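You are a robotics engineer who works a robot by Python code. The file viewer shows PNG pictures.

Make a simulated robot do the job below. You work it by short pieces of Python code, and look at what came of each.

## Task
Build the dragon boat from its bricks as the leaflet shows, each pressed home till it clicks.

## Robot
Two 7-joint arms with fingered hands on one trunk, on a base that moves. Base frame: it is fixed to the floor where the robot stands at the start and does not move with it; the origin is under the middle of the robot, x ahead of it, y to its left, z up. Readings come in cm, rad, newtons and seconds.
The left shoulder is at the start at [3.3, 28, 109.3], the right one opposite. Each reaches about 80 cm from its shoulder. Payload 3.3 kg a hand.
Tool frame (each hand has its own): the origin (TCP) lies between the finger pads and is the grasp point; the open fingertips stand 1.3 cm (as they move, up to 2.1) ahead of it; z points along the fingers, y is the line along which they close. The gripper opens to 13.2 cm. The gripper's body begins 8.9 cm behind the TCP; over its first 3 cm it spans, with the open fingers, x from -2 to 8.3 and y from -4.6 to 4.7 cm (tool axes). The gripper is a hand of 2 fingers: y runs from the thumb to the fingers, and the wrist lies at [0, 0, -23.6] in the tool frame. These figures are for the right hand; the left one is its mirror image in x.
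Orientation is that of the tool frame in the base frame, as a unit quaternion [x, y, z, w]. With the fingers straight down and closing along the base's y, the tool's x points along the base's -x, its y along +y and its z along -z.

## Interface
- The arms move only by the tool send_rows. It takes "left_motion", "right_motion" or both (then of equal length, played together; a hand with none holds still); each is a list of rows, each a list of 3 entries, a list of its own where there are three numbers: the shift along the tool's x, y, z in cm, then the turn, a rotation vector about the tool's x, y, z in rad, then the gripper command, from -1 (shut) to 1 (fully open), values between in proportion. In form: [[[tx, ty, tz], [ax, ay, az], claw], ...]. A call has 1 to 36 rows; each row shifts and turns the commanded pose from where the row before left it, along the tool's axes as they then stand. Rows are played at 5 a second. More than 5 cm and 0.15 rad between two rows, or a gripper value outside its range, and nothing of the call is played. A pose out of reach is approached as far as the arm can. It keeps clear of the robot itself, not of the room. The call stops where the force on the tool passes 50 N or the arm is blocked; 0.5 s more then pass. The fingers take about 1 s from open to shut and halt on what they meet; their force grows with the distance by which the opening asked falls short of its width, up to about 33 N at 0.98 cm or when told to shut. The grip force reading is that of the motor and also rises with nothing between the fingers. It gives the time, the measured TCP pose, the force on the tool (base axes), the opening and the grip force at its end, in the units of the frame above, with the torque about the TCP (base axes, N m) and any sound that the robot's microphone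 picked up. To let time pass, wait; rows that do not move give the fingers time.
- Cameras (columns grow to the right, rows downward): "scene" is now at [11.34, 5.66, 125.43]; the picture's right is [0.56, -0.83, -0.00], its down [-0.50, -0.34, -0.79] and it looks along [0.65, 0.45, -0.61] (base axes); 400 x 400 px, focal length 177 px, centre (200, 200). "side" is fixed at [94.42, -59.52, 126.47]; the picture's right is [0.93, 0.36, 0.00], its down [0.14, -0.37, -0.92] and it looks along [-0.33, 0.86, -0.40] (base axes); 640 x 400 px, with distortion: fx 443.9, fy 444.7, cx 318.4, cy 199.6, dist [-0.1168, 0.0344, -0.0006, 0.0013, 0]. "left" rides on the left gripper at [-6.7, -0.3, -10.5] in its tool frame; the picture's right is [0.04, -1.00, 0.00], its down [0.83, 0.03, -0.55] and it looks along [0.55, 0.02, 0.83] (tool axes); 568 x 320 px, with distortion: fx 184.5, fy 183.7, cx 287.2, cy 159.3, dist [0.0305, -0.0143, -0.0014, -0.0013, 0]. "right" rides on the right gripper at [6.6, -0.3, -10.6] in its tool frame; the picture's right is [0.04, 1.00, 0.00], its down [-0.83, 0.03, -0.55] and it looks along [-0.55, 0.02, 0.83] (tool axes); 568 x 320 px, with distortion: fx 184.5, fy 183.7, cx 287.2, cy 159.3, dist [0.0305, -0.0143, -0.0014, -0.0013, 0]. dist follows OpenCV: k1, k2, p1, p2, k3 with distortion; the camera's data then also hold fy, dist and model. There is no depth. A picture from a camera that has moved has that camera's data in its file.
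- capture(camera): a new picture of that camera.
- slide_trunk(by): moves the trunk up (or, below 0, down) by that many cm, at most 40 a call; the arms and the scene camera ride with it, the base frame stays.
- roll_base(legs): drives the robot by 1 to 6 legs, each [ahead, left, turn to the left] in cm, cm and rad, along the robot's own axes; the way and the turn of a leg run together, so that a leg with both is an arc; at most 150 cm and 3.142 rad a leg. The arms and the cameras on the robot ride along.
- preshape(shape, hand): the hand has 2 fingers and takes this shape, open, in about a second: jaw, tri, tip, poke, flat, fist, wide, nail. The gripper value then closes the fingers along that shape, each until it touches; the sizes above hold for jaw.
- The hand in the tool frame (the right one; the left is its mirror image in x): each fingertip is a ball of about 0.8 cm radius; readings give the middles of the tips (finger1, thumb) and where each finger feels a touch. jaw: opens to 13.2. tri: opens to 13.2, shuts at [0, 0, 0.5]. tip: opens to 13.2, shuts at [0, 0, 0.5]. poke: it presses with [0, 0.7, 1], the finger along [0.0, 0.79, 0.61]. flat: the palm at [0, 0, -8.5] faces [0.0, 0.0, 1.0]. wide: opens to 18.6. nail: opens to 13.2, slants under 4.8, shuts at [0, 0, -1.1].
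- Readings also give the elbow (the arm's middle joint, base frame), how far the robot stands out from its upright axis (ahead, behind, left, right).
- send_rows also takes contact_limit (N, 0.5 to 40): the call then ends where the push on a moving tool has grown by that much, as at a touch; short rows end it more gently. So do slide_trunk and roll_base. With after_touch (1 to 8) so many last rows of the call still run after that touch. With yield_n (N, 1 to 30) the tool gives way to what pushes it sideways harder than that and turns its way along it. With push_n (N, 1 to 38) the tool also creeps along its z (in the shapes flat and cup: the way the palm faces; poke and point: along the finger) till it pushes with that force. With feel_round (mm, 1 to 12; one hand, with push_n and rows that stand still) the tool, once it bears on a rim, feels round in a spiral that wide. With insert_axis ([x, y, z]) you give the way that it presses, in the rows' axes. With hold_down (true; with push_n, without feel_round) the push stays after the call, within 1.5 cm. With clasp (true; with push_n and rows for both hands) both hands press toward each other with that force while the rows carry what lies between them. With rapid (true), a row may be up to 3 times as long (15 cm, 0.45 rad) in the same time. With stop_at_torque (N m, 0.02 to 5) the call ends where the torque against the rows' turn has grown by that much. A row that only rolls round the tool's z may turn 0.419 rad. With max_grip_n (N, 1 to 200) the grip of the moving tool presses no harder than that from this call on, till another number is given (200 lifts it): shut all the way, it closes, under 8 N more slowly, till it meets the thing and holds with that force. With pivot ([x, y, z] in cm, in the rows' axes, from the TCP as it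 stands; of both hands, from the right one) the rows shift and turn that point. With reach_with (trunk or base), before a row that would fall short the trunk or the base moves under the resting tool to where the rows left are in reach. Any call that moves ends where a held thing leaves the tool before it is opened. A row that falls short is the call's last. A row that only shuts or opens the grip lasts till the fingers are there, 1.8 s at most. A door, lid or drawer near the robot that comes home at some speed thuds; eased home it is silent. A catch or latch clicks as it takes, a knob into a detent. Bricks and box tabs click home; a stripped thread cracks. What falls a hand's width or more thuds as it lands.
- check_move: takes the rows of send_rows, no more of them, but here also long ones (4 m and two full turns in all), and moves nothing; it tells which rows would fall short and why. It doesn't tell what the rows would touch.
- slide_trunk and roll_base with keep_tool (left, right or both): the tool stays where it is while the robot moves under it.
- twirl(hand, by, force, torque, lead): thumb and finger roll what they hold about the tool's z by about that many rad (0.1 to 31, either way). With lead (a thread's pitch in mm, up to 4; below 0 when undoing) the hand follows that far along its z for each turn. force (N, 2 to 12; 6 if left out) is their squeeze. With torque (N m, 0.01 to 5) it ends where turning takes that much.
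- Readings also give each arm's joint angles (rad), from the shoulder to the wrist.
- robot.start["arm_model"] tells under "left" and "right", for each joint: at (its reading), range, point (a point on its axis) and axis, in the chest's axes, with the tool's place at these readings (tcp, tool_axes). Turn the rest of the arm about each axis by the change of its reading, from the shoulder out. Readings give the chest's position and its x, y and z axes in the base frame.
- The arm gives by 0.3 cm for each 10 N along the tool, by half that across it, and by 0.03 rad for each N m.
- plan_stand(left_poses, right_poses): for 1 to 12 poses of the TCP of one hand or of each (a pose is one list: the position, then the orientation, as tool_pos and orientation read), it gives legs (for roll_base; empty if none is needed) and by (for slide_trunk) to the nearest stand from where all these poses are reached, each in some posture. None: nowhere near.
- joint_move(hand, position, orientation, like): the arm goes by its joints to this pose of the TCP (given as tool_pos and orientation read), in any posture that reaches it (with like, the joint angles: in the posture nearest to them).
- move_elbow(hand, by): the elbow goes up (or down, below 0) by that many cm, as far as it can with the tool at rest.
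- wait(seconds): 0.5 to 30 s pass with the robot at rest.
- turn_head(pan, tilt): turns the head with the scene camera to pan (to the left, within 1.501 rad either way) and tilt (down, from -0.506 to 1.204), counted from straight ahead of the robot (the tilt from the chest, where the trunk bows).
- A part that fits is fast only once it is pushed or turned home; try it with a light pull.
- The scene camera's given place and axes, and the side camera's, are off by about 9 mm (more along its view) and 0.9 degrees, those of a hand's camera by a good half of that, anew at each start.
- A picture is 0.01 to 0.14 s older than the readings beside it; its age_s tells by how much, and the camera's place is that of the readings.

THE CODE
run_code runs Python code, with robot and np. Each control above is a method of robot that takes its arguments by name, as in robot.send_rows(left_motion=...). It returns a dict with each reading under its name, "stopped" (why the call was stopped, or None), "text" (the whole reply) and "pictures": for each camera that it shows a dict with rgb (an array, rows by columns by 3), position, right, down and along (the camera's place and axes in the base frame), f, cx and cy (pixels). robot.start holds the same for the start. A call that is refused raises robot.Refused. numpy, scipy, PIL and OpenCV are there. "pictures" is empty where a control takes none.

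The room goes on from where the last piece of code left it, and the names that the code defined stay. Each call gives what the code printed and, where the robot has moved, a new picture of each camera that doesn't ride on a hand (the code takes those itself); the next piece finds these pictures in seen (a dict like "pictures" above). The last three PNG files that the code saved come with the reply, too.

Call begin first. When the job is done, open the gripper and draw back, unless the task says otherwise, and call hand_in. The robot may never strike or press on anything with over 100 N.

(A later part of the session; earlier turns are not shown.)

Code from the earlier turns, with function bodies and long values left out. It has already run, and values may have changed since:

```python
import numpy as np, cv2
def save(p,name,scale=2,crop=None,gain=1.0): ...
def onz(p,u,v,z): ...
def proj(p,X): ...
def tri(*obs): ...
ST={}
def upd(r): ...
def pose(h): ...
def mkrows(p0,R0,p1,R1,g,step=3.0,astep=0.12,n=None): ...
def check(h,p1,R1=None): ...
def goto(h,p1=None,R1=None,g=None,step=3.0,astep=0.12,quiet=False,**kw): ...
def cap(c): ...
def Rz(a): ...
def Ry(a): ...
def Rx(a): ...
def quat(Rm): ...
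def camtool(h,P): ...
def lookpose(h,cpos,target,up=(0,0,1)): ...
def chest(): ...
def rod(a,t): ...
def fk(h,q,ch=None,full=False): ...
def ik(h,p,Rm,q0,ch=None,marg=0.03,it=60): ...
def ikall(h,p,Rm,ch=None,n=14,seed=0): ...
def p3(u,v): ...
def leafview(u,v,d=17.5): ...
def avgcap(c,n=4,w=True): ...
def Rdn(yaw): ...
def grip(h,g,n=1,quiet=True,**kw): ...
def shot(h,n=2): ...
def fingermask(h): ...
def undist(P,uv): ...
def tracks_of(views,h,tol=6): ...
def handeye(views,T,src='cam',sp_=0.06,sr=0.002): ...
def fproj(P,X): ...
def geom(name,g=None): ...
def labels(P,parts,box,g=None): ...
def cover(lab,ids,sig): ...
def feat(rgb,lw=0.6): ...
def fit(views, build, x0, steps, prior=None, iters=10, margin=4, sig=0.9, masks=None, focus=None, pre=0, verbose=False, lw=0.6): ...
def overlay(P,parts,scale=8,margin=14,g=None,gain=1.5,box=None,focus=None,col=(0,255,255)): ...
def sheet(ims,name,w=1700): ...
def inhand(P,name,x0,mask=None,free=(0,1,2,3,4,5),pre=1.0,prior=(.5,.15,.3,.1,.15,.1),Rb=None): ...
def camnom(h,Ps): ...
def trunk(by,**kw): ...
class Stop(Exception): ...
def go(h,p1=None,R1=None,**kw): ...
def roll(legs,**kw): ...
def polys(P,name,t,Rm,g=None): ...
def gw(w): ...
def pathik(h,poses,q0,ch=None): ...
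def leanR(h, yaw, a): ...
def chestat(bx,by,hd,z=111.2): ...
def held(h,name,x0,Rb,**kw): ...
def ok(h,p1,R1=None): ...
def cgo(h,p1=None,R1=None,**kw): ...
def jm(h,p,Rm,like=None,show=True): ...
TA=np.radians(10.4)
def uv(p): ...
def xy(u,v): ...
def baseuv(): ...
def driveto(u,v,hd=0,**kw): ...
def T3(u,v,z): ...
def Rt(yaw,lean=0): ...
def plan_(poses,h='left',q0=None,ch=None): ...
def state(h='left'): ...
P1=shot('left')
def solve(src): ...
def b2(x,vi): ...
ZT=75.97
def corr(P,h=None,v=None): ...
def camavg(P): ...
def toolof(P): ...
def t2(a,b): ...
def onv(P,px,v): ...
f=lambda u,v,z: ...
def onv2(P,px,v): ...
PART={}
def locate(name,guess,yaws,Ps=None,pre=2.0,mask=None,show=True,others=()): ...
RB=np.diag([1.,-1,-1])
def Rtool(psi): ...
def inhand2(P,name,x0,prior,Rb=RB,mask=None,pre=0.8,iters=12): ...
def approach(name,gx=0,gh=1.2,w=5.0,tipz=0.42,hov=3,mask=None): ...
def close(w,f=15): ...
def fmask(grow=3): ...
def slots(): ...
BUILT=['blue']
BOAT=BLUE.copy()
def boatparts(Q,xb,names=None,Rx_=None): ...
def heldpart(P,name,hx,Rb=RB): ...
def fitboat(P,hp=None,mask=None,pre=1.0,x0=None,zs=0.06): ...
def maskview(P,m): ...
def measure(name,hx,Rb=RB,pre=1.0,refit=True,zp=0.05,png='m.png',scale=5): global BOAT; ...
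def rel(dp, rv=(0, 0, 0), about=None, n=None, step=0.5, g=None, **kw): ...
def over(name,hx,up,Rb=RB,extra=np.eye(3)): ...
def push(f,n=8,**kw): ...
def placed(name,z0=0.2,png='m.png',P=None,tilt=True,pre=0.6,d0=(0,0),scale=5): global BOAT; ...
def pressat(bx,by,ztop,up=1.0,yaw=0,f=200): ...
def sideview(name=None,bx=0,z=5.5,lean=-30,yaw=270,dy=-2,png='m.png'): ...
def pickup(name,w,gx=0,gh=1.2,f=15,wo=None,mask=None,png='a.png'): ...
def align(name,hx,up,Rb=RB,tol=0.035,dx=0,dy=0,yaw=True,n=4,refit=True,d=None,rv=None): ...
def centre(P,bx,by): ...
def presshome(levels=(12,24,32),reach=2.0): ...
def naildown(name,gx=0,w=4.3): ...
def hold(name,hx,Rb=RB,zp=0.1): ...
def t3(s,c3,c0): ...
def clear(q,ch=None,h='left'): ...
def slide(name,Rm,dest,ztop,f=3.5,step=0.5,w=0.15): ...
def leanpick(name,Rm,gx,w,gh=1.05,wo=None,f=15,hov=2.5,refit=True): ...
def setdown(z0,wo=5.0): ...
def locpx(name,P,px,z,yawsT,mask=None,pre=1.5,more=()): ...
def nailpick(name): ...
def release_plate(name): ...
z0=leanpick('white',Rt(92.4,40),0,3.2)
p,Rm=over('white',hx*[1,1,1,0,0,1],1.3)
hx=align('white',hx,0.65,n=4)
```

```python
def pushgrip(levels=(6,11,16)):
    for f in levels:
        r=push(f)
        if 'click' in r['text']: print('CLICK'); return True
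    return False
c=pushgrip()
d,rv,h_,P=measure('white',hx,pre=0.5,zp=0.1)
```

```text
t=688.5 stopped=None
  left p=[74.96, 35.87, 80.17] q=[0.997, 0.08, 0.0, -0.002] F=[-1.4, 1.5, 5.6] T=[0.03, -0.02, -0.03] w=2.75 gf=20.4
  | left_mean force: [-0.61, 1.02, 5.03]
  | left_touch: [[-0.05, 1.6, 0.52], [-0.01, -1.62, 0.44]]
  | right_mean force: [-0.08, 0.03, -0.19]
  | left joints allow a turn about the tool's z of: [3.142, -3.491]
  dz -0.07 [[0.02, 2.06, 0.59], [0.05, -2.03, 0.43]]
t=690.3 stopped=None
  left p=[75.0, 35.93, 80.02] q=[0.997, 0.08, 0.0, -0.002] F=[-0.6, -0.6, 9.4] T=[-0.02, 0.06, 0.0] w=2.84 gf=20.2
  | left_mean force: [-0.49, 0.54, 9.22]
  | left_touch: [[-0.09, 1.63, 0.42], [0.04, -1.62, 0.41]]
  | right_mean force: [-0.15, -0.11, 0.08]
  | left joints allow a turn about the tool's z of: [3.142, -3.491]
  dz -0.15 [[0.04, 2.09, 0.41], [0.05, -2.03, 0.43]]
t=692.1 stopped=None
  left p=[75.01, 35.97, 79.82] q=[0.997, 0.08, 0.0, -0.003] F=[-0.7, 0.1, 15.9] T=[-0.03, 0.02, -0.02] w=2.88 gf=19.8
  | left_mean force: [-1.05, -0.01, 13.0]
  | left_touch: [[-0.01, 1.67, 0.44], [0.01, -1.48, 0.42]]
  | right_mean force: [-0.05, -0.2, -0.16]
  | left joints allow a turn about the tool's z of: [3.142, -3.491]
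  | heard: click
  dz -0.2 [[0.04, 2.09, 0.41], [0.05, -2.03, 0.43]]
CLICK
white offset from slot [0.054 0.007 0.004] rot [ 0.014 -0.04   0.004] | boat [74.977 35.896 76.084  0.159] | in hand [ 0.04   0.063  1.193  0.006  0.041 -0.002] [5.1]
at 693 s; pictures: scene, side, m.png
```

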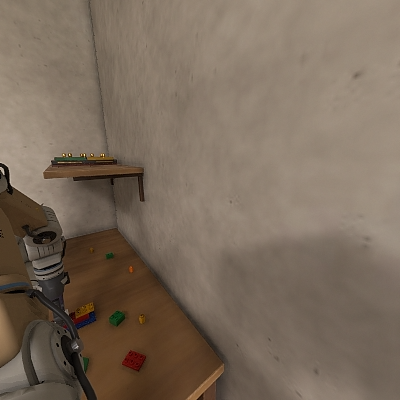

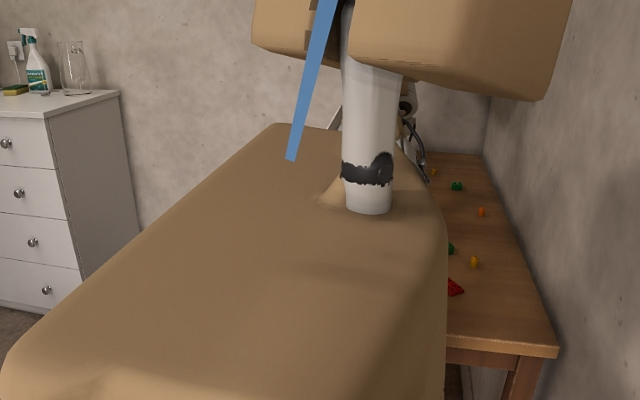

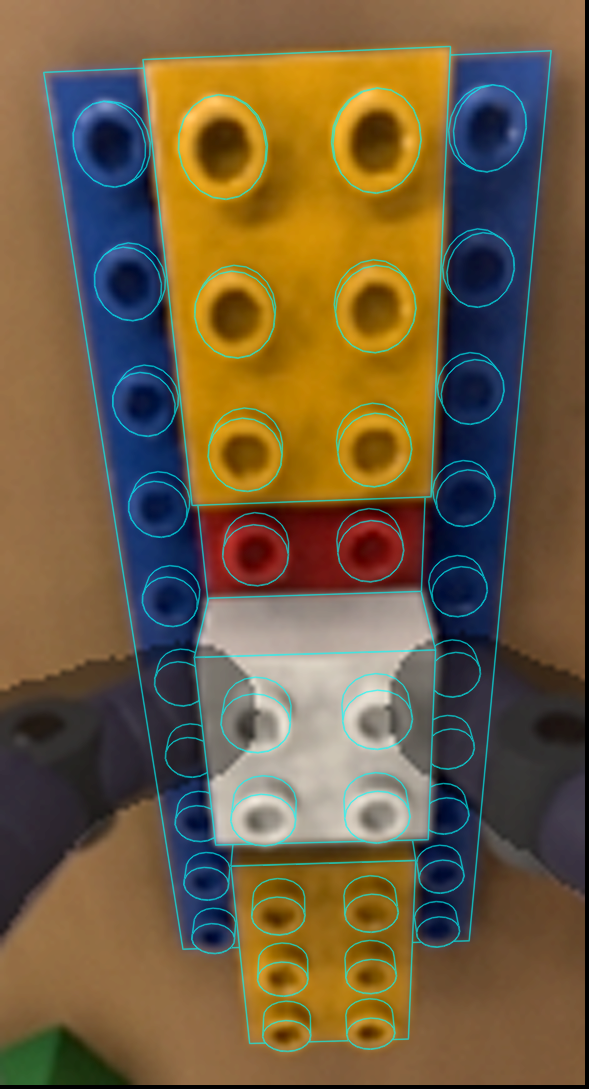

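```python
def letgo(wo=5.0,up=3.0):
    f=upd(robot.wait(seconds=0.5))['left_ft_force'][2]
    if f>2: rel([0,0,(f-1.5)*0.03],n=2)
    print('F',ST['left_ft_force']); w=ST['left_width']
    grip('left',gw(w+0.9),3); grip('left',gw(wo),2); r=rel([0,0,up],step=0.6)
letgo()
BUILT.append('white')
x=PART['cone']
plan_([(T3(50,40,85),Rt(110,20)),(T3(62,46,81),Rt(45,38)),(T3(65.2,49.4,80),Rt(45,38)),(T3(65.2,49.4,77.3),Rt(45,38)),(T3(54,45,78),Rt(45,38))])
plan_([(T3(65.2,49.4,80),Rt(60,40)),(T3(65.2,49.4,77.3),Rt(60,40)),(T3(54,45,78),Rt(60,40))])
```

```text
F [0.6, 0.2, 6.3]
[50. 40.] 85.0 e 0.01 m 0.2 [ 0.14  2.36 -0.91  1.79 -0.78  0.3  -1.17] (9.8, 'shelf')
[62. 46.] 81.0 e 0.01 m 0.4 [ 0.17  2.17 -1.18  1.67 -0.02 -0.   -2.24] (7.4, 'wall')
[65.2 49.4] 80.0 e 0.01 m 0.49 [-0.08  2.07 -1.    1.43  0.02  0.11 -2.17] (4.2, 'wall')
[65.2 49.4] 77.3 e 0.01 m 0.53 [-0.21  2.03 -0.96  1.4   0.1   0.06 -2.13] (4.2, 'wall')
[54. 45.] 78.0 e 0.01 m 0.38 [-0.09  2.18 -1.52  1.75  0.55 -0.11 -2.2 ] (12.4, 'shelf')
[65.2 49.4] 80.0 e 0.01 m 0.43 [-0.24  2.14 -0.83  1.52 -0.15 -0.08 -1.86] (2.9, 'wall')
[65.2 49.4] 77.3 e 0.0 m 0.52 [-0.24  2.04 -0.78  1.49 -0.19 -0.13 -1.92] (2.9, 'wall')
[54. 45.] 78.0 e 0.01 m 0.35 [ 0.03  2.21 -1.37  1.89  0.18 -0.31 -2.01] (13.7, 'shelf')
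at 698 s; pictures: scene, side
```

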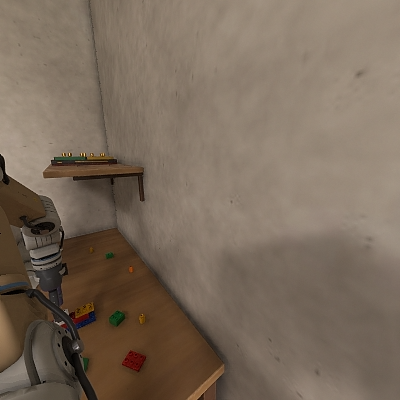

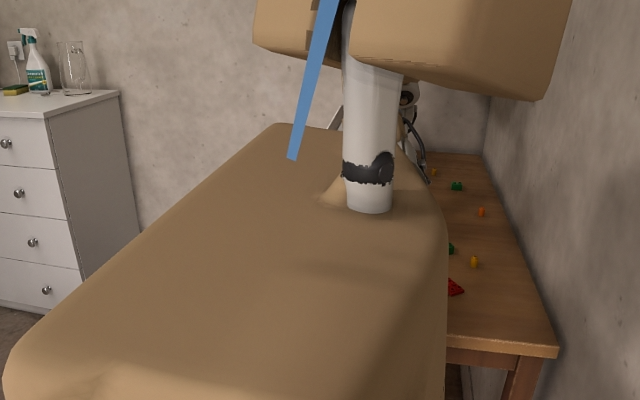

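```python
cgo('left',T3(43,37,86),None,step=1.5)
cgo('left',T3(50,40,85),Rt(110,20),g=gw(3.4)); state()
cgo('left',T3(62,46,81),Rt(45,38)); state()
z0=leanpick('cone',Rt(45,38),0,1.6,gh=1.05,wo=3.2,f=10); state()
```

```text
uv [50.08 40.04] 84.86 q [0.08, 2.419, -0.963, 1.81, -0.661, 0.333, -1.134] clear (9.8, 'shelf') w 3.37
uv [61.96 46.32] 81.02 q [0.166, 2.187, -1.197, 1.686, 0.01, -0.002, -2.239] clear (7.8, 'wall') w 3.37
uv [65.01 49.15] 79.82 q [0.066, 2.065, -1.03, 1.466, -0.073, 0.089, -2.234] clear (4.7, 'wall') w 3.18
cone [96.367 54.217  0.204] uv [65.158 49.304] yawT 1.3 res 1.9
closed w 1.01 gf 9.5 [[0.01, 1.22, 0.49], [0.0, -1.22, 0.5]] [[-0.13, 0.72, 0.61], [-0.08, -0.66, 0.46]] F [0.6, -0.1, -0.3]
uv [64.91 48.97] 78.4 q [0.056, 2.03, -1.033, 1.457, -0.056, 0.068, -2.251] clear (4.8, 'wall') w 1.0
at 714 s; pictures: scene, side, loc.png, a.png
```

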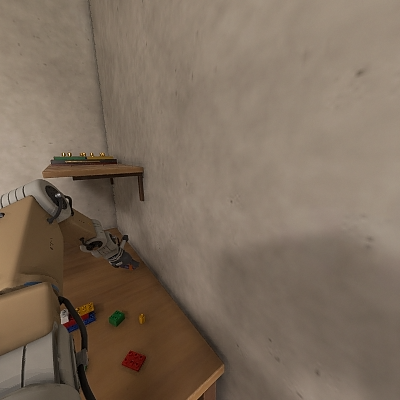

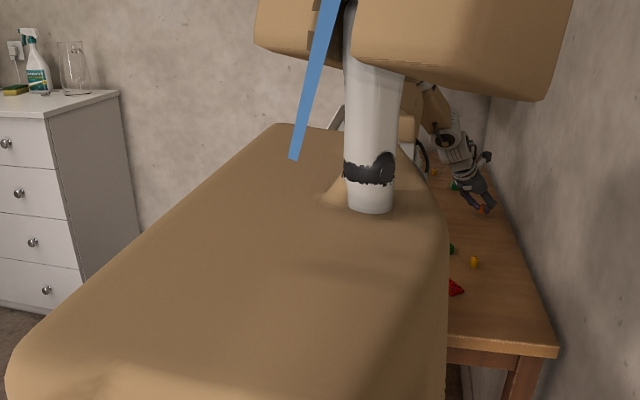

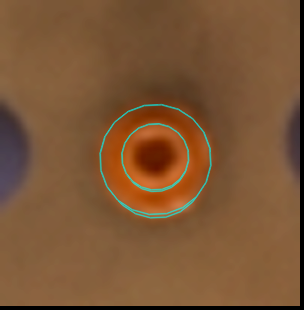

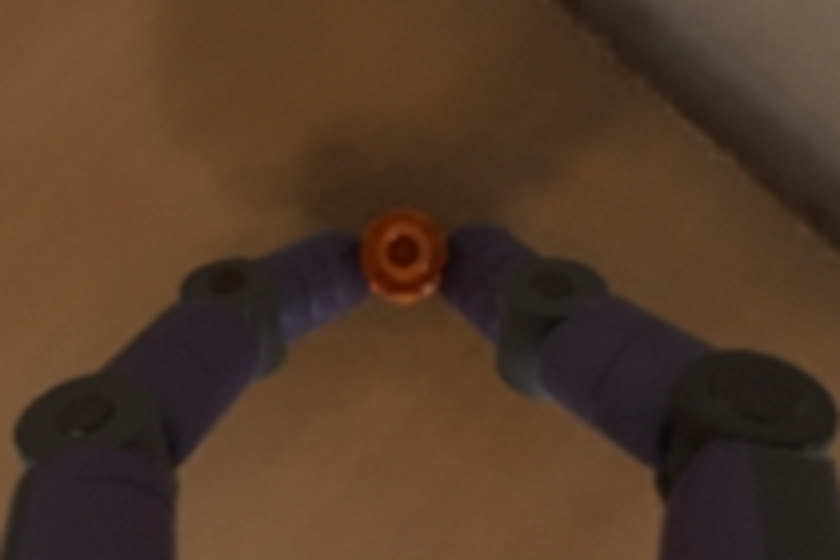

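```python
cgo('left',T3(57,40,z0+0.7),Rt(45,38),step=1); P=shot('left'); save(P,'a.png',4,crop=(190,90,400,230),gain=1.3); print(ST['left_touch'],ST['left_width'])
setdown(z0,4); state()
x=locate('cone',xy(57.2,40.3),[0],pre=1.2)
```

```text
[[-0.07, 0.88, 0.58], [-0.1, -0.67, 0.46]] 1.0
t=720.4 stopped=stopped in row 12 (left hand): the force on the tool changed by as much as was asked; the commanded pose now lies on the row's line, as far along as the tool got
  left p=[90.09, 43.69, 77.43] q=[-0.44, 0.837, 0.152, 0.287] F=[0.1, -0.9, 0.7] T=[-0.02, 0.0, 0.0] w=0.97 gf=10.5
  | left_touch: [[-0.1, 0.73, 0.63], [-0.11, -0.73, 0.53]]
  | left joints allow a turn about the tool's z of: [0.698, -5.585]
  | stopped in row 12 (left hand): the force on the tool changed by as much as was asked; the commanded pose now lies on the row's line, as far along as the tool got
uv [57.1  40.11] 80.4 q [0.222, 2.318, -1.412, 2.014, 0.18, -0.187, -2.299] clear (12.7, 'wall') w 3.97
cone [90.503 44.157  0.215] uv [57.574 40.468] yawT 1.9 res 2.0
at 726 s; pictures: scene, side, a.png, loc.png
```

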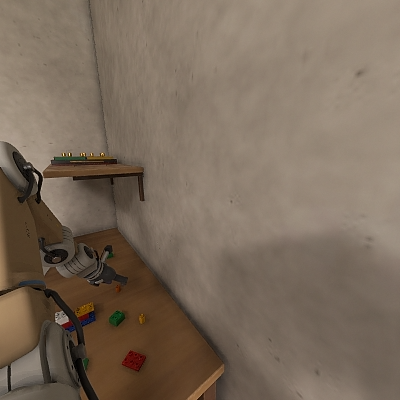

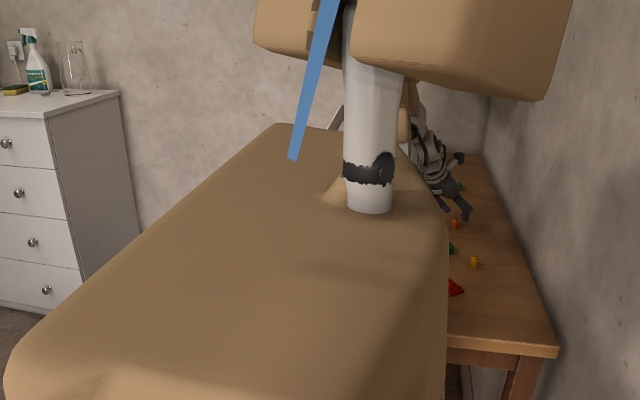

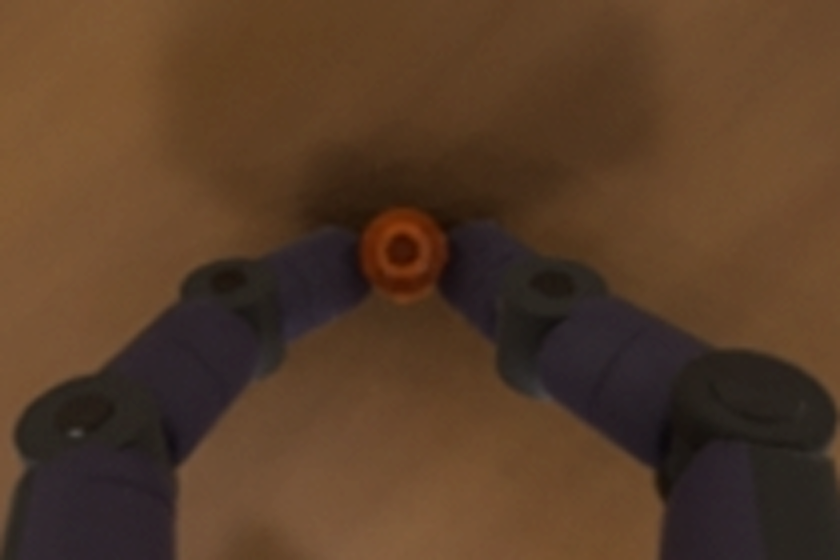

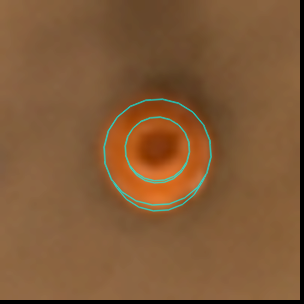

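```python
cgo('left',T3(57,50,82),Rt(86,42),g=gw(4.8)); state()
for bv in(-23,-25):
    print(bv); plan_([(T3(60.1,67.3,80),Rt(86.1,42)),(T3(60.1,67.3,77.3),Rt(86.1,42))],ch=chestat(*xy(36,bv),TA,105))
for bv,ln in((-15,48),(-17,48),(-17,55)):
    print(bv,ln); plan_([(T3(54,79.5,79.8),Rt(80,ln)),(T3(54,79.5,77.3),Rt(80,ln))],ch=chestat(*xy(36,bv),TA,105))
```

```text
uv [57.03 49.97] 82.21 q [-0.084, 2.199, -0.857, 1.667, -0.539, -0.199, -1.478] clear (9.3, 'wall') w 4.73
-23
[60.1 67.3] 80.0 e 0.01 m 0.64 [-0.52  1.93 -0.36  1.   -0.6   0.03 -1.77] (5.7, 'post')
[60.1 67.3] 77.3 e 0.01 m 0.49 [-0.66  1.87 -0.21  0.96 -0.59 -0.01 -1.79] (5.9, 'wall')
-25
[60.1 67.3] 80.0 e 0.01 m 0.41 [-0.74  1.93 -0.27  0.83 -0.52  0.16 -1.73] (5.9, 'post')
[60.1 67.3] 77.3 e 0.01 m 0.23 [-0.93  1.92 -0.19  0.8  -0.45  0.16 -1.66] (5.9, 'wall')
-15 48
[54.  79.5] 79.8 e 0.0 m 0.7 [-0.16  1.87 -0.93  1.03 -0.24 -0.02 -1.83] (1.3, 'shelf')
[54.  79.5] 77.3 e 0.01 m 0.77 [-0.22  1.79 -0.85  0.98 -0.25 -0.05 -1.86] (3.1, 'shelf')
-17 48
[54.  79.5] 79.8 e 0.02 m 0.78 [-0.29  1.78 -0.75  0.83 -0.28  0.07 -1.92] (4.2, 'shelf')
[54.  79.5] 77.3 e 0.02 m 0.73 [-0.42  1.7  -0.53  0.76 -0.31  0.04 -2.02] (6.3, 'shelf')
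-17 55
[54.  79.5] 79.8 e 0.01 m 0.77 [-0.18  1.79 -0.9   0.97 -0.2  -0.16 -1.87] (3.8, 'shelf')
[54.  79.5] 77.3 e 0.02 m 0.86 [-0.21  1.71 -0.8   0.91 -0.21 -0.18 -1.95] (5.9, 'shelf')
at 727 s; pictures: scene, side
```

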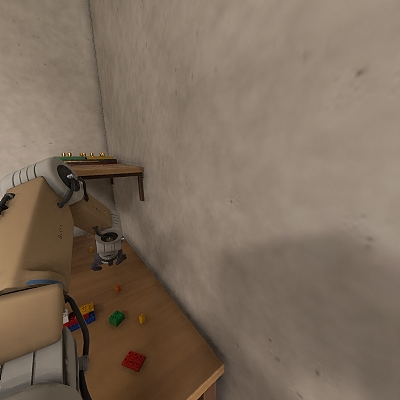

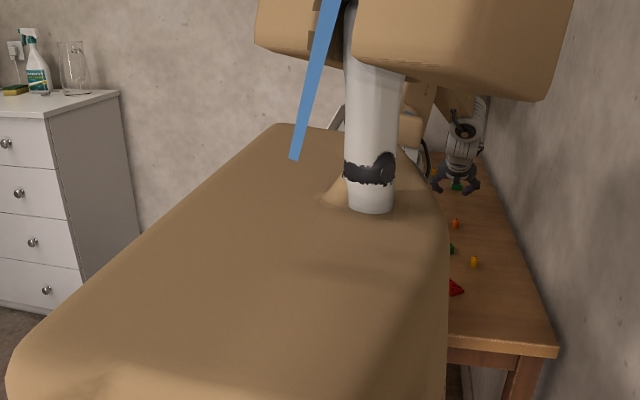

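```python
cgo('left',T3(59.8,58.5,81),Rt(86.1,42),step=1.5); state()
driveto(36.4,-23.5); state()
z0=leanpick('g3',Rt(86.1,42),-1.35,3.2,gh=1.0); state()
```

```text
uv [59.73 58.61] 80.79 q [-0.466, 2.0, -0.539, 1.068, -0.518, 0.073, -1.658] clear (6.6, 'wall') w 4.73
roll [81.57, -22.86, 0.183] None []
base uv (array([ 36.69 , -23.835]), np.float64(0.08512765089406452)) stands out [30.2, 30.6, 92.4, 77.3]
uv [60.01 66.94] 80.76 q [-0.468, 2.0, -0.538, 1.066, -0.518, 0.075, -1.658] clear (5.3, 'shelf') w 4.73
uv [60.1  67.07] 79.92 q [-0.539, 1.979, -0.487, 1.023, -0.504, 0.084, -1.66] clear (5.9, 'shelf') w 4.64
g3 [88.057 72.456  1.699] uv [60.277 68.744] yawT 86.9 res 2.7
t=735.1 stopped=stopped in row 7 (left hand): the force on the tool changed by as much as was asked; the commanded pose now lies on the row's line, as far along as the tool got
  left p=[88.21, 70.94, 77.57] q=[0.695, -0.623, -0.268, -0.24] F=[0.0, -0.2, 0.7] T=[0.03, -0.01, 0.01] w=4.67 gf=0.1
  | left joints allow a turn about the tool's z of: [2.094, -5.236]
  | stopped in row 7 (left hand): the force on the tool changed by as much as was asked; the commanded pose now lies on the row's line, as far along as the tool got
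Traceback (most recent call last):
  File "code107", line 4, in <module>
    z0=leanpick('g3',Rt(86.1,42),-1.35,3.2,gh=1.0); state()
  File "code87", line 6, in leanpick
    cgo('left',tgt(x),Rm,step=0.4,contact_limit=3)
    ~~~^^^^^^^^^^^^^^^^^^^^^^^^^^^^^^^^^^^^^^^^^^^
  File "code33", line 9, in cgo
    ok(h,pose(h)[0] if p1 is None else p1,R1); return go(h,p1,R1,**kw)
                                                      ~~^^^^^^^^^^^^^^
  File "code25", line 6, in go
    if r['stopped']: raise Stop(r['stopped'])
                     ^^^^^^^^^^^^^^^^^^^^^^^^
Stop: stopped in row 7 (left hand): the force on the tool changed by as much as was asked; the commanded pose now lies on the row's line, as far along as the tool got
at 735 s; pictures: scene, side, loc.png
```

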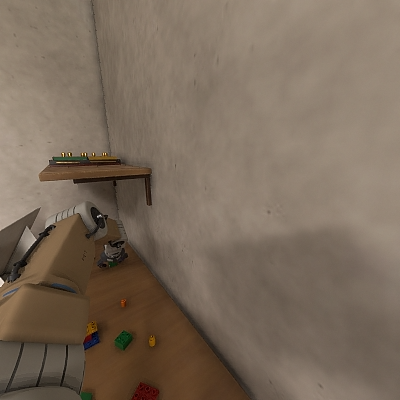

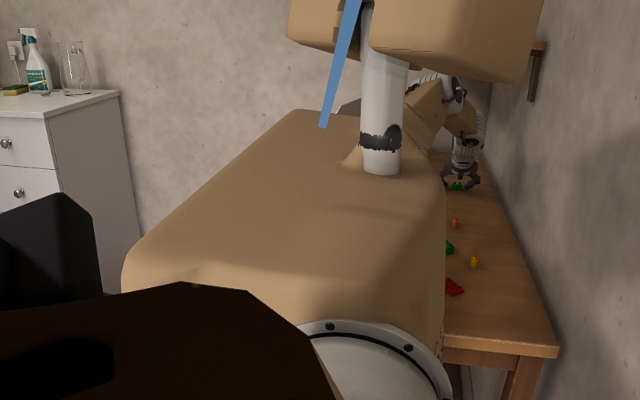

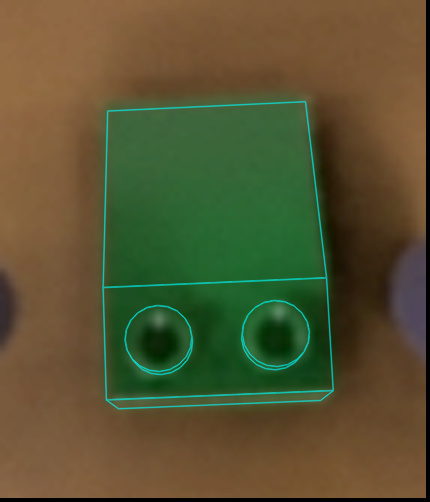

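```python
P=shot('left'); save(P,'a.png',4,crop=(150,70,440,260),gain=1.4); print(ST['left_ft_force'],ST['left_wrist_torque'],toolof(P)[0],ST['left_joint angles'],ST['left_elbow'])
r=goto('left',pose('left')[0]-[0,0,0.2],None,step=0.05,contact_limit=3)
```

```text
[-0.3, 0.4, 0.6] [0.05, -0.01, 0.0] [88.25  70.961 77.53 ] [-0.661, 1.941, -0.398, 0.997, -0.469, 0.052, -1.648] [83.4, 34.37, 110.1]
t=737.3 stopped=stopped in row 5 (left hand): the force on the tool changed by as much as was asked; the commanded pose now lies on the row's line, as far along as the tool got
  left p=[88.25, 70.94, 77.53] q=[0.695, -0.622, -0.269, -0.239] F=[-0.5, -0.5, 0.0] T=[0.02, 0.04, -0.02] w=4.76 gf=0.2
  | left_touch: [[0.5, 3.06, 1.41], -]
  | left joints allow a turn about the tool's z of: [2.094, -5.236]
  | stopped in row 5 (left hand): the force on the tool changed by as much as was asked; the commanded pose now lies on the row's line, as far along as the tool got
at 737 s; pictures: scene, side, a.png
```

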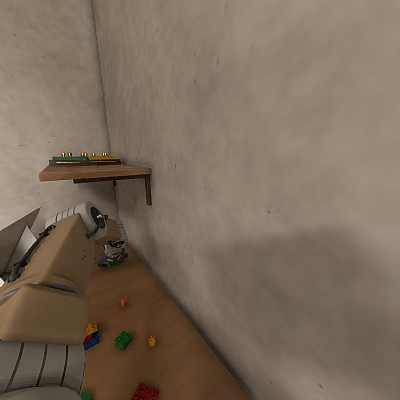

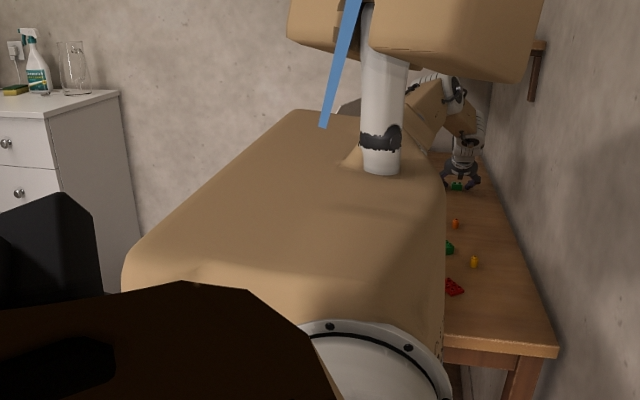

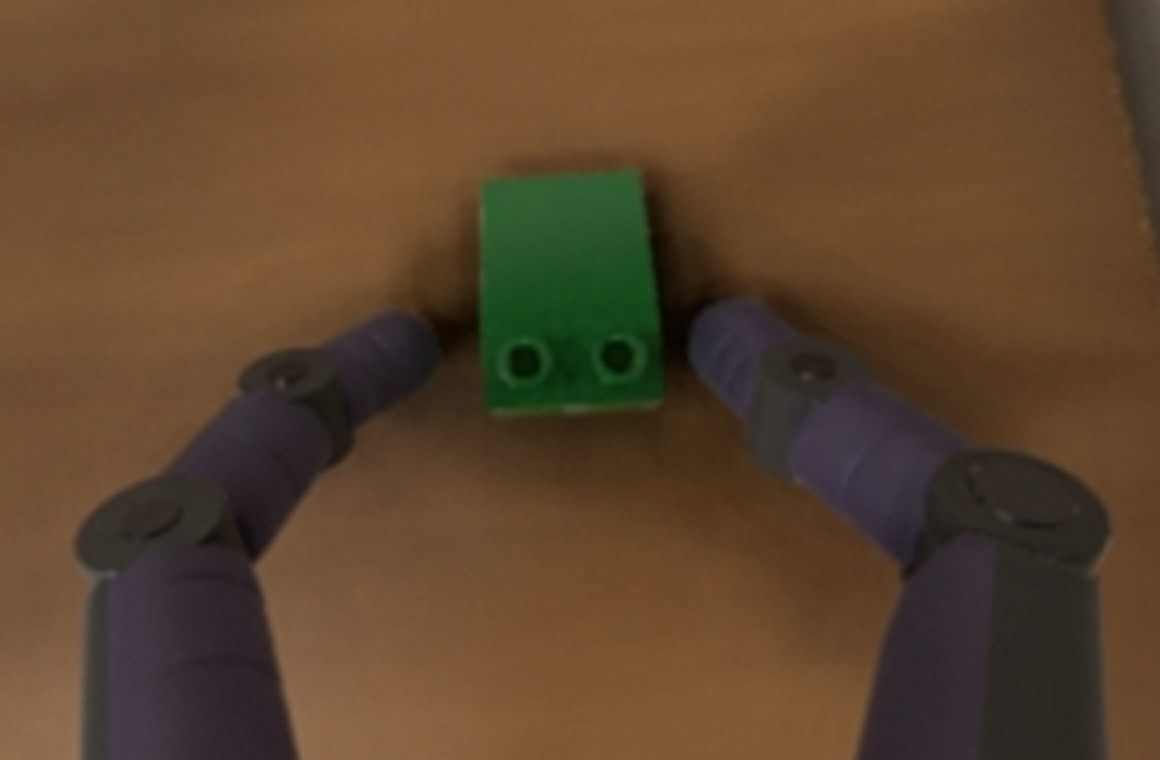

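```python
go('left',pose('left')[0]+[0,0,0.05],None)
close(3.2,15); z0=pose('left')[0][2]
go('left',pose('left')[0]+[0,0,1.0],None,step=0.4); P=shot('left'); save(P,'a.png',4,crop=(190,70,400,230),gain=1.3)
driveto(36.4,-31); state()
cgo('left',T3(41,46,z0+0.7),Rt(92,42),step=1,astep=0.05); state()
setdown(z0,6); state()
x=locate('g3',xy(41,47.6),[TA+np.radians(92.5)],pre=1.2)
```

```text
closed w 2.87 gf 7.3 [[0.05, 2.1, 0.47], [0.03, -2.22, 0.34]] [[0.0, 1.57, 0.49], [-0.08, -1.56, 0.38]] F [-0.2, -0.5, 0.5]
roll [82.19, -29.61, 0.175] None []
base uv (array([ 36.081, -30.586]), np.float64(-0.3732385852105945)) stands out [29.8, 30.5, 92.5, 77.4]
uv [59.92 59.99] 78.46 q [-0.607, 1.957, -0.44, 1.012, -0.48, 0.058, -1.651] clear (6.4, 'wall') w 2.95
uv [41.   45.98] 78.15 q [0.059, 2.269, -1.503, 2.04, -0.072, -0.501, -1.496] clear (6.2, 'shirt') w 2.95
t=751.1 stopped=stopped in row 14 (left hand): the force on the tool changed by as much as was asked; the commanded pose now lies on the row's line, as far along as the tool got
  left p=[73.15, 46.61, 77.31] q=[0.727, -0.587, -0.277, -0.225] F=[1.1, -0.5, 0.9] T=[-0.01, 0.0, -0.02] w=2.89 gf=10.4
  | left_touch: [[-0.04, 1.69, 0.37], [0.0, -1.57, 0.45]]
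  | left joints allow a turn about the tool's z of: [1.745, -4.887]
  | stopped in row 14 (left hand): the force on the tool changed by as much as was asked; the commanded pose now lies on the row's line, as far along as the tool got
uv [40.93 46.13] 80.38 q [0.065, 2.34, -1.51, 2.056, -0.066, -0.445, -1.499] clear (7.0, 'shirt') w 6.05
g3 [72.843 48.218  1.78 ] uv [40.937 47.651] yawT 91.6 res 2.5
at 758 s; pictures: scene, side, a.png, loc.png
```

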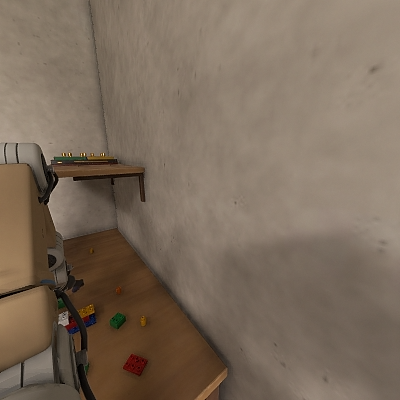

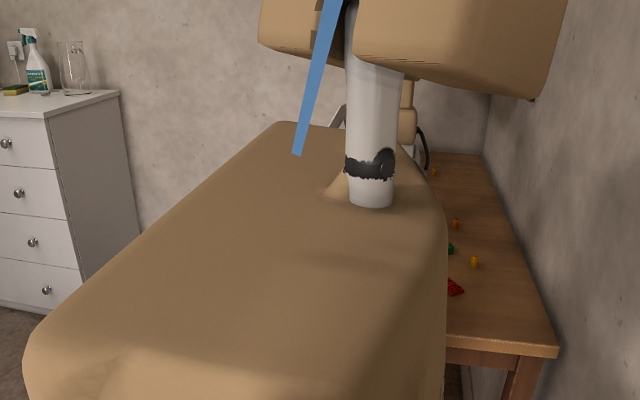

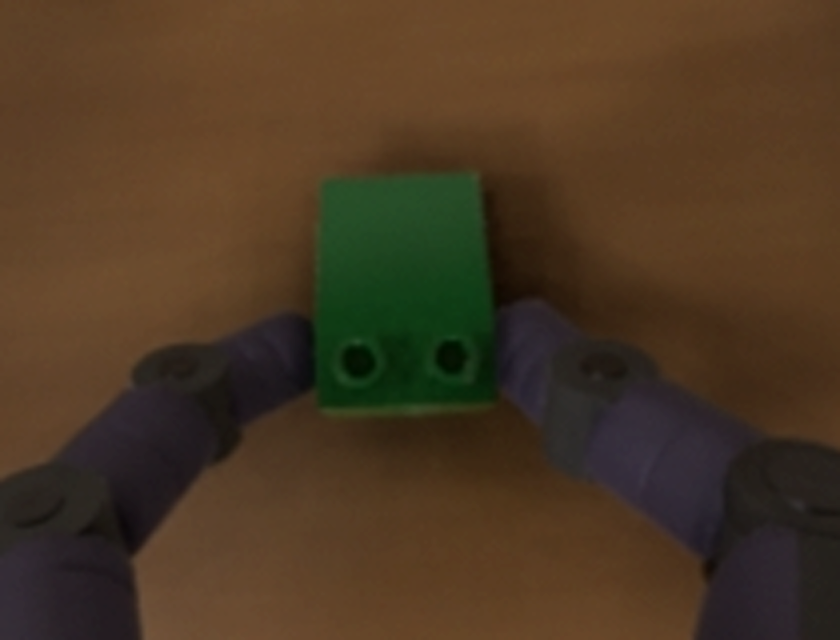

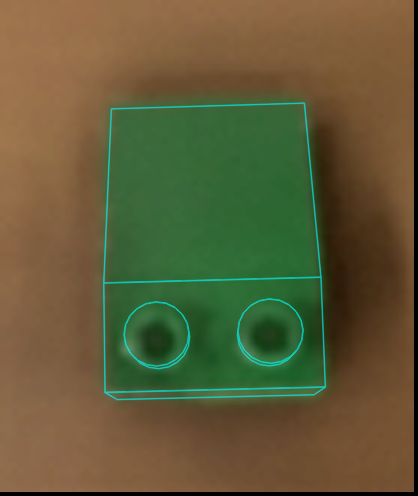

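```python
cgo('left',T3(48,55,81.5),Rt(85,45),g=gw(3.4),step=1.5)
cgo('left',T3(53.8,65.5,80.3),Rt(80,48),step=1.5); state()
P=shot('left'); save(P,'l.png',2); print(proj(corr(P),T3(54,79.5,ZT+1)))
x=locate('yc2',xy(54,79.5),[0],Ps=[P],pre=2.5)
```

```text
uv [53.99 65.5 ] 80.52 q [-0.274, 1.855, -0.888, 0.916, -0.202, 0.07, -1.796] clear (9.6, 'strut') w 3.42
[[264.981  47.99 ]]
yc2 [79.937 81.49  -0.711] uv [53.921 79.095] yawT -51.1 res 2.2
at 763 s; pictures: scene, side, l.png, loc.png
```

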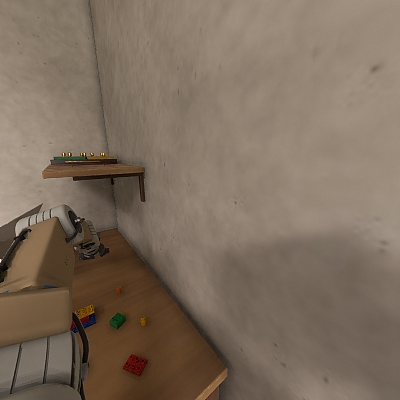

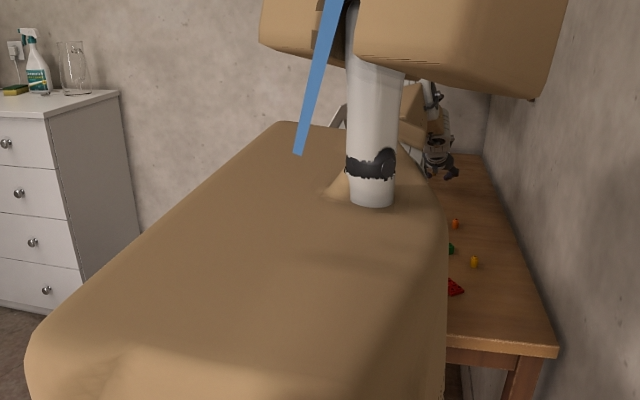

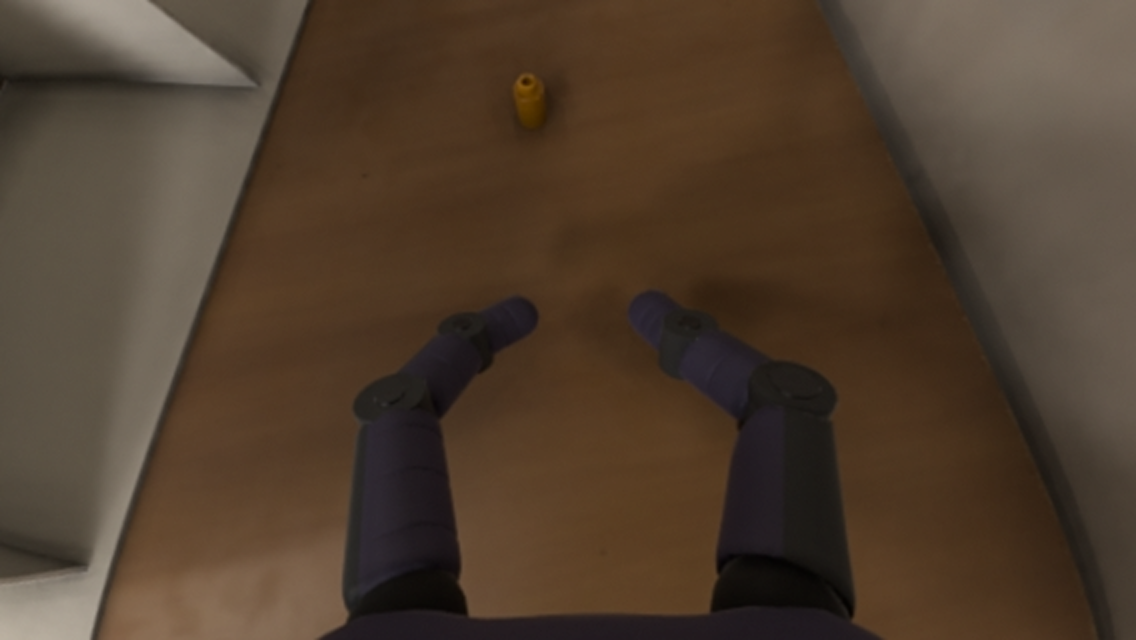

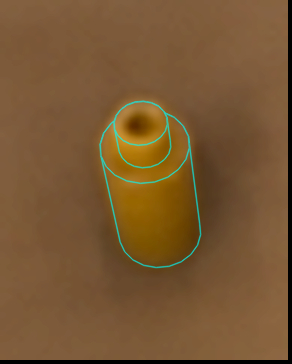

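```python
c=clear(ST['left_joint angles'],chestat(*xy(36.4,-18),TA,105)); print(c,uv(ST['left_elbow']),ST['left_elbow'][2])
assert c[0]>2.5
driveto(36.4,-18.2); state()
z0=leanpick('yc2',Rt(80,48),0,1.6,gh=1.2,wo=3.2,f=10,hov=2.3); state(); print(ST['left_touch'])
```

```text
(3.3, 'shelf') [44.288 25.982] 109.8
roll [80.6, -17.29, 0.184] None []
base uv (array([ 36.742, -18.181]), np.float64(0.1424234304071469)) stands out [28.0, 30.5, 98.4, 77.3]
uv [54.28 77.93] 80.32 q [-0.272, 1.857, -0.892, 0.918, -0.201, 0.068, -1.794] clear (3.3, 'shelf') w 3.42
uv [53.86 78.66] 79.81 q [-0.332, 1.805, -0.812, 0.826, -0.208, 0.105, -1.836] clear (4.6, 'shelf') w 3.09
yc2 [79.942 81.321 -0.823] uv [53.895 78.928] yawT -57.6 res 1.9
closed w 1.28 gf 10.1 [[0.0, 1.31, 0.49], [-0.03, -1.4, 0.4]] [[0.04, 0.85, 0.53], [-0.03, -0.86, 0.36]] F [-0.7, 0.6, 1.6]
uv [53.82 78.61] 78.49 q [-0.372, 1.775, -0.754, 0.813, -0.215, 0.089, -1.857] clear (5.3, 'shelf') w 1.28
[[0.0, 0.86, 0.45], [-0.06, -0.81, 0.45]]
at 772 s; pictures: scene, side, loc.png, a.png
```

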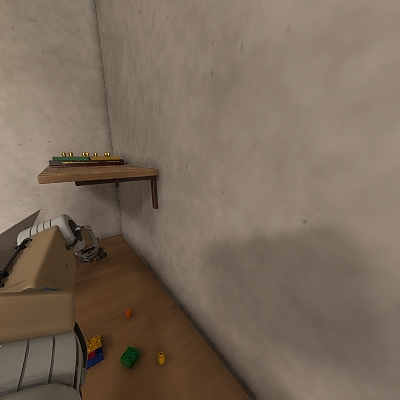

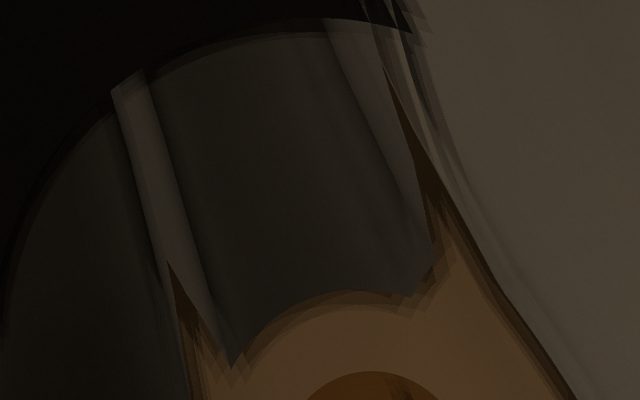

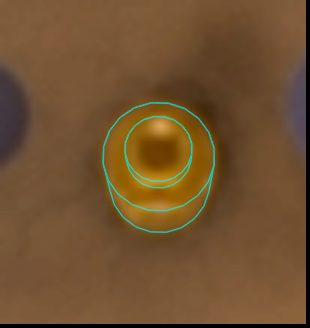

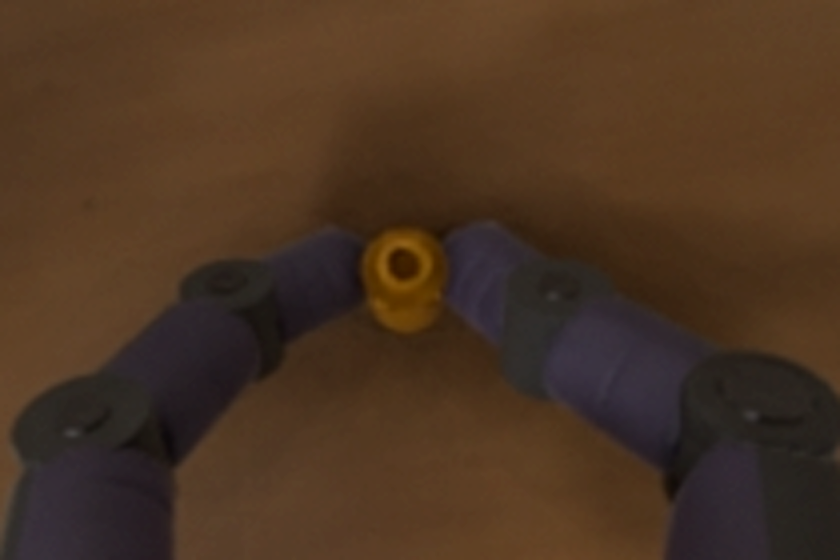

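```python
driveto(36.4,-33); state()
cgo('left',T3(49.5,45.5,z0+0.7),Rt(80,48),step=1.2,contact_limit=4); state(); P=shot('left'); save(P,'a.png',4,crop=(190,90,400,230),gain=1.3)
setdown(z0,3.6); state()
x=locate('yc2',xy(49.6,45.8),[0],pre=1.2)
```

```text
roll [82.59, -31.87, 0.178] None []
base uv (array([ 36.067, -32.881]), np.float64(-0.20135124667134735)) stands out [28.0, 30.5, 98.7, 77.4]
uv [53.57 63.72] 78.61 q [-0.38, 1.775, -0.742, 0.81, -0.222, 0.093, -1.862] clear (12.2, 'strut') w 1.28
uv [49.55 45.72] 78.16 q [-0.089, 2.211, -1.271, 1.979, -0.056, -0.618, -1.583] clear (13.8, 'shirt') w 1.28
t=785.5 stopped=stopped in row 12 (left hand): the force on the tool changed by as much as was asked; the commanded pose now lies on the row's line, as far along as the tool got
  left p=[81.74, 47.67, 77.57] q=[0.648, -0.643, -0.289, -0.287] F=[-0.1, -0.3, 0.9] T=[0.0, 0.0, 0.01] w=1.29 gf=9.8
  | left_touch: [[0.06, 0.85, 0.4], [-0.06, -0.78, 0.41]]
  | left joints allow a turn about the tool's z of: [1.92, -5.061]
  | stopped in row 12 (left hand): the force on the tool changed by as much as was asked; the commanded pose now lies on the row's line, as far along as the tool got
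uv [49.44 45.56] 80.45 q [-0.07, 2.285, -1.292, 2.011, -0.051, -0.576, -1.58] clear (14.1, 'shirt') w 3.74
yc2 [81.642 47.88   0.225] uv [49.531 45.73 ] yawT 2.5 res 2.0
at 790 s; pictures: scene, side, a.png, loc.png
```

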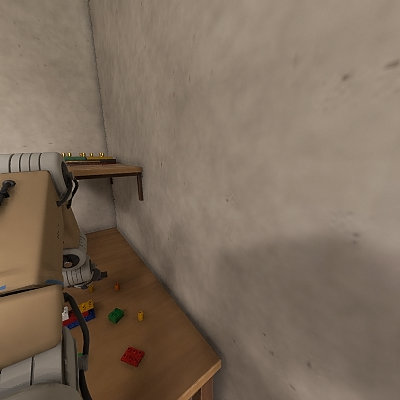

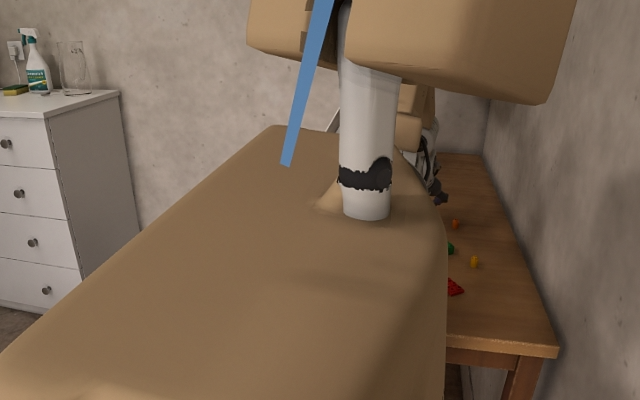

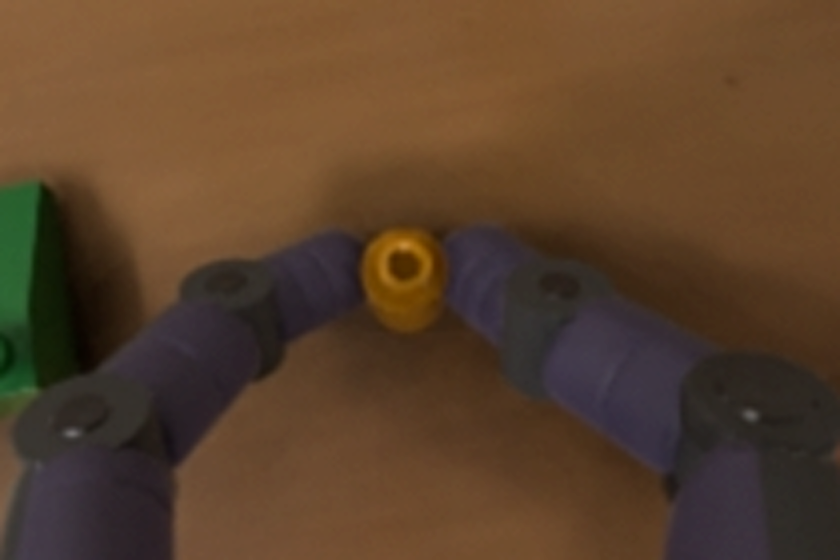

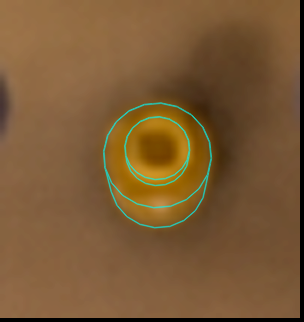

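```python
cgo('left',T3(50,40,86),Rt(100,25),step=1.5); state()
cgo('left',T3(54,31,84),Rt(135,0),g=gw(6),step=1.5); state()
driveto(24,-35.5); trunk(4); state()
cgo('left',T3(54.3,29,83),Rt(135,0),step=1.5); state()
g=onz(corr(P1),505/2.5,254/2.5,ZT+1.5); print(uv(g))
x=locate('g1',g,[TA+np.radians(a) for a in(-55,-35)],pre=2)
```

```text
uv [50.03 40.03] 86.06 q [0.112, 2.466, -1.005, 1.887, -0.607, 0.204, -1.271] clear (11.6, 'shelf') w 3.74
uv [54.15 31.11] 84.13 q [0.307, 2.288, -0.836, 1.768, -0.895, 0.588, -0.761] clear (10.4, 'shelf') w 5.99
roll [71.02, -36.34, 0.181] None []
base uv (array([ 23.88 , -35.189]), np.float64(-0.029463908132100237)) stands out [28.1, 31.0, 71.6, 77.4]
trunk None [-37.2, 38.9] [72.84, -36.43, 108.89] [0.9815, 0.1791, -0.0677] [28.0, 31.0, 71.6, 77.4] [77.31, 29.62, 87.98] [95.69, -102.98, 101.48] [71.06, -36.32, 0.181]
uv [41.97 28.55] 87.98 q [0.279, 2.267, -0.798, 1.744, -0.942, 0.59, -0.775] clear (10.8, 'shelf') w 5.99
uv [54.25 28.9 ] 83.3 q [-0.419, 2.159, -0.23, 1.381, -0.866, 0.644, -0.644] clear (12.2, 'wall') w 5.99
[53.908 27.55 ]
g1 [89.224 30.796 -0.906] uv [53.905 27.558] yawT -62.3 res 3.1
at 800 s; pictures: scene, side, loc.png
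```

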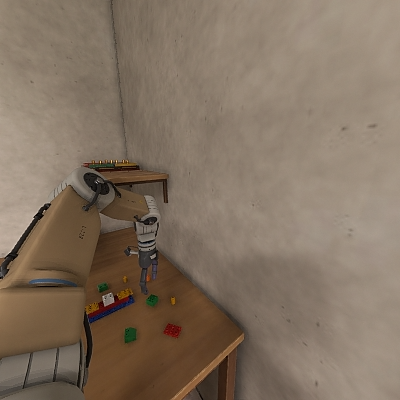

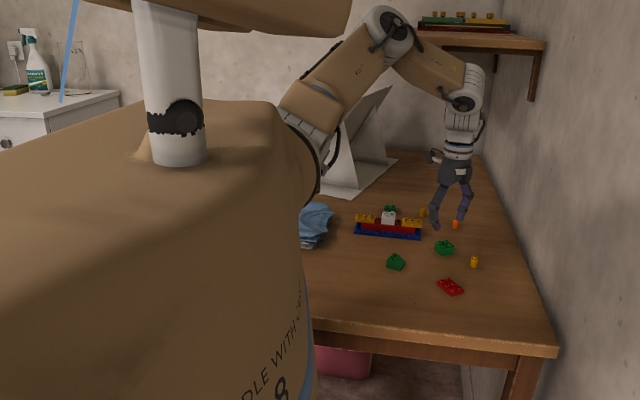

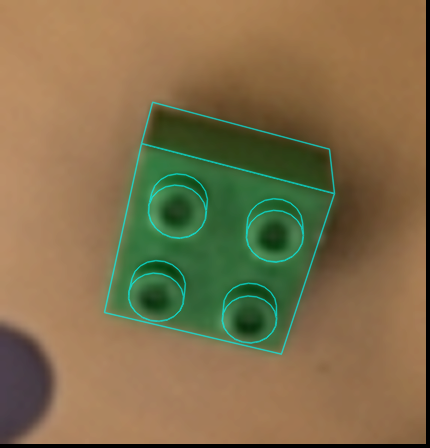

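```python
hx=pickup('g1',3.2,gh=1.12,f=20); state()
def bring(name,hx,up=1.3,Rb=RB,side=-1,dist=6):
    h=hx*[1,1,1,0,0,1]; p,Rm=over(name,h,up,Rb); ey=Rz(BOAT[3])[:,1]
    cgo('left',[*pose('left')[0][:2],p[2]+0.2],None,step=0.8)
    cgo('left',p+ey*side*dist+[0,0,0.2],Rm,step=1.2,astep=0.07)
    cgo('left',p,Rm,step=0.8,contact_limit=3); state()
bring('g1',hx)
hx=align('g1',hx,0.65,n=4)
r=rel([0,0,-0.8],step=0.05,contact_limit=2.5)
d,rv,h_,P=measure('g1',hx,pre=0.3,zp=0.003); print(ST['left_ft_force'],ST['left_wrist_torque'],ST['left_touch'],ST['left_width'])
```

```text
g1 [89.271 30.89  -0.913] uv [53.967 27.642] yawT -62.7 res 2.9
closed w 2.8 gf 19.9 [[0.03, 2.18, 0.54], [-0.04, -2.1, 0.37]] [[0.04, 1.57, 0.48], [0.0, -1.47, 0.41]] F [0.4, -0.7, -0.5]
expected [ 0.107 -0.09   1.676] nominal z 1.54
on table [ 0.214  0.008  1.751  0.031  0.012 -0.021]
lifted [ 0.254  0.015  1.815  0.031  0.009 -0.022]
uv [53.81 27.59] 79.55 q [-0.464, 2.133, -0.255, 1.475, -0.744, 0.55, -0.855] clear (12.6, 'wall') w 2.8
uv [45.51 35.09] 82.39 q [-0.063, 2.0, -0.548, 1.281, -1.005, 0.597, -0.25] clear (8.1, 'shelf') w 2.8
g1 offset from slot [ 0.168 -0.089  1.424] rot [ 0.024 -0.021 -0.011] | boat [74.948 35.919 76.013  0.158] | in hand [ 0.25   0.042  1.815  0.022  0.014 -0.012] [5.0]
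g1 offset from slot [-0.044  0.058  0.66 ] rot [ 0.024 -0.031 -0.002] | boat [75.029 35.853 76.14   0.16 ] | in hand [ 0.273  0.04   1.816  0.023  0.025 -0.012] [4.7]
g1 offset from slot [ 0.005 -0.01   0.597] rot [ 0.02  -0.03   0.004] | boat [75.016 35.864 75.97   0.16 ] | in hand [ 0.271  0.043  1.816  0.021  0.025 -0.012] [5.1]
t=821.9 stopped=stopped in row 14 (left hand): the force on the tool changed by as much as was asked; the commanded pose now lies on the row's line, as far along as the tool got
  left p=[79.43, 36.56, 81.19] q=[0.997, 0.075, 0.003, 0.0] F=[0.4, 0.8, 1.4] T=[0.02, 0.03, -0.02] w=2.8 gf=20.4
  | left_touch: [[-0.02, 1.62, 0.41], [0.02, -1.58, 0.34]]
  | left joints allow a turn about the tool's z of: [4.189, -3.491]
  | stopped in row 14 (left hand): the force on the tool changed by as much as was asked; the commanded pose now lies on the row's line, as far along as the tool got
g1 offset from slot [ 0.002 -0.025  0.134] rot [ 0.02  -0.054  0.01 ] | boat [75.016 35.929 76.093  0.16 ] | in hand [ 0.331  0.022  1.817  0.019  0.049 -0.019] [5.1]
[0.6, -0.6, 1.8] [-0.02, -0.02, 0.01] [[-0.06, 1.61, 0.41], [0.05, -1.58, 0.39]] 2.8
at 822 s; pictures: scene, side, a.png, m.png
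```

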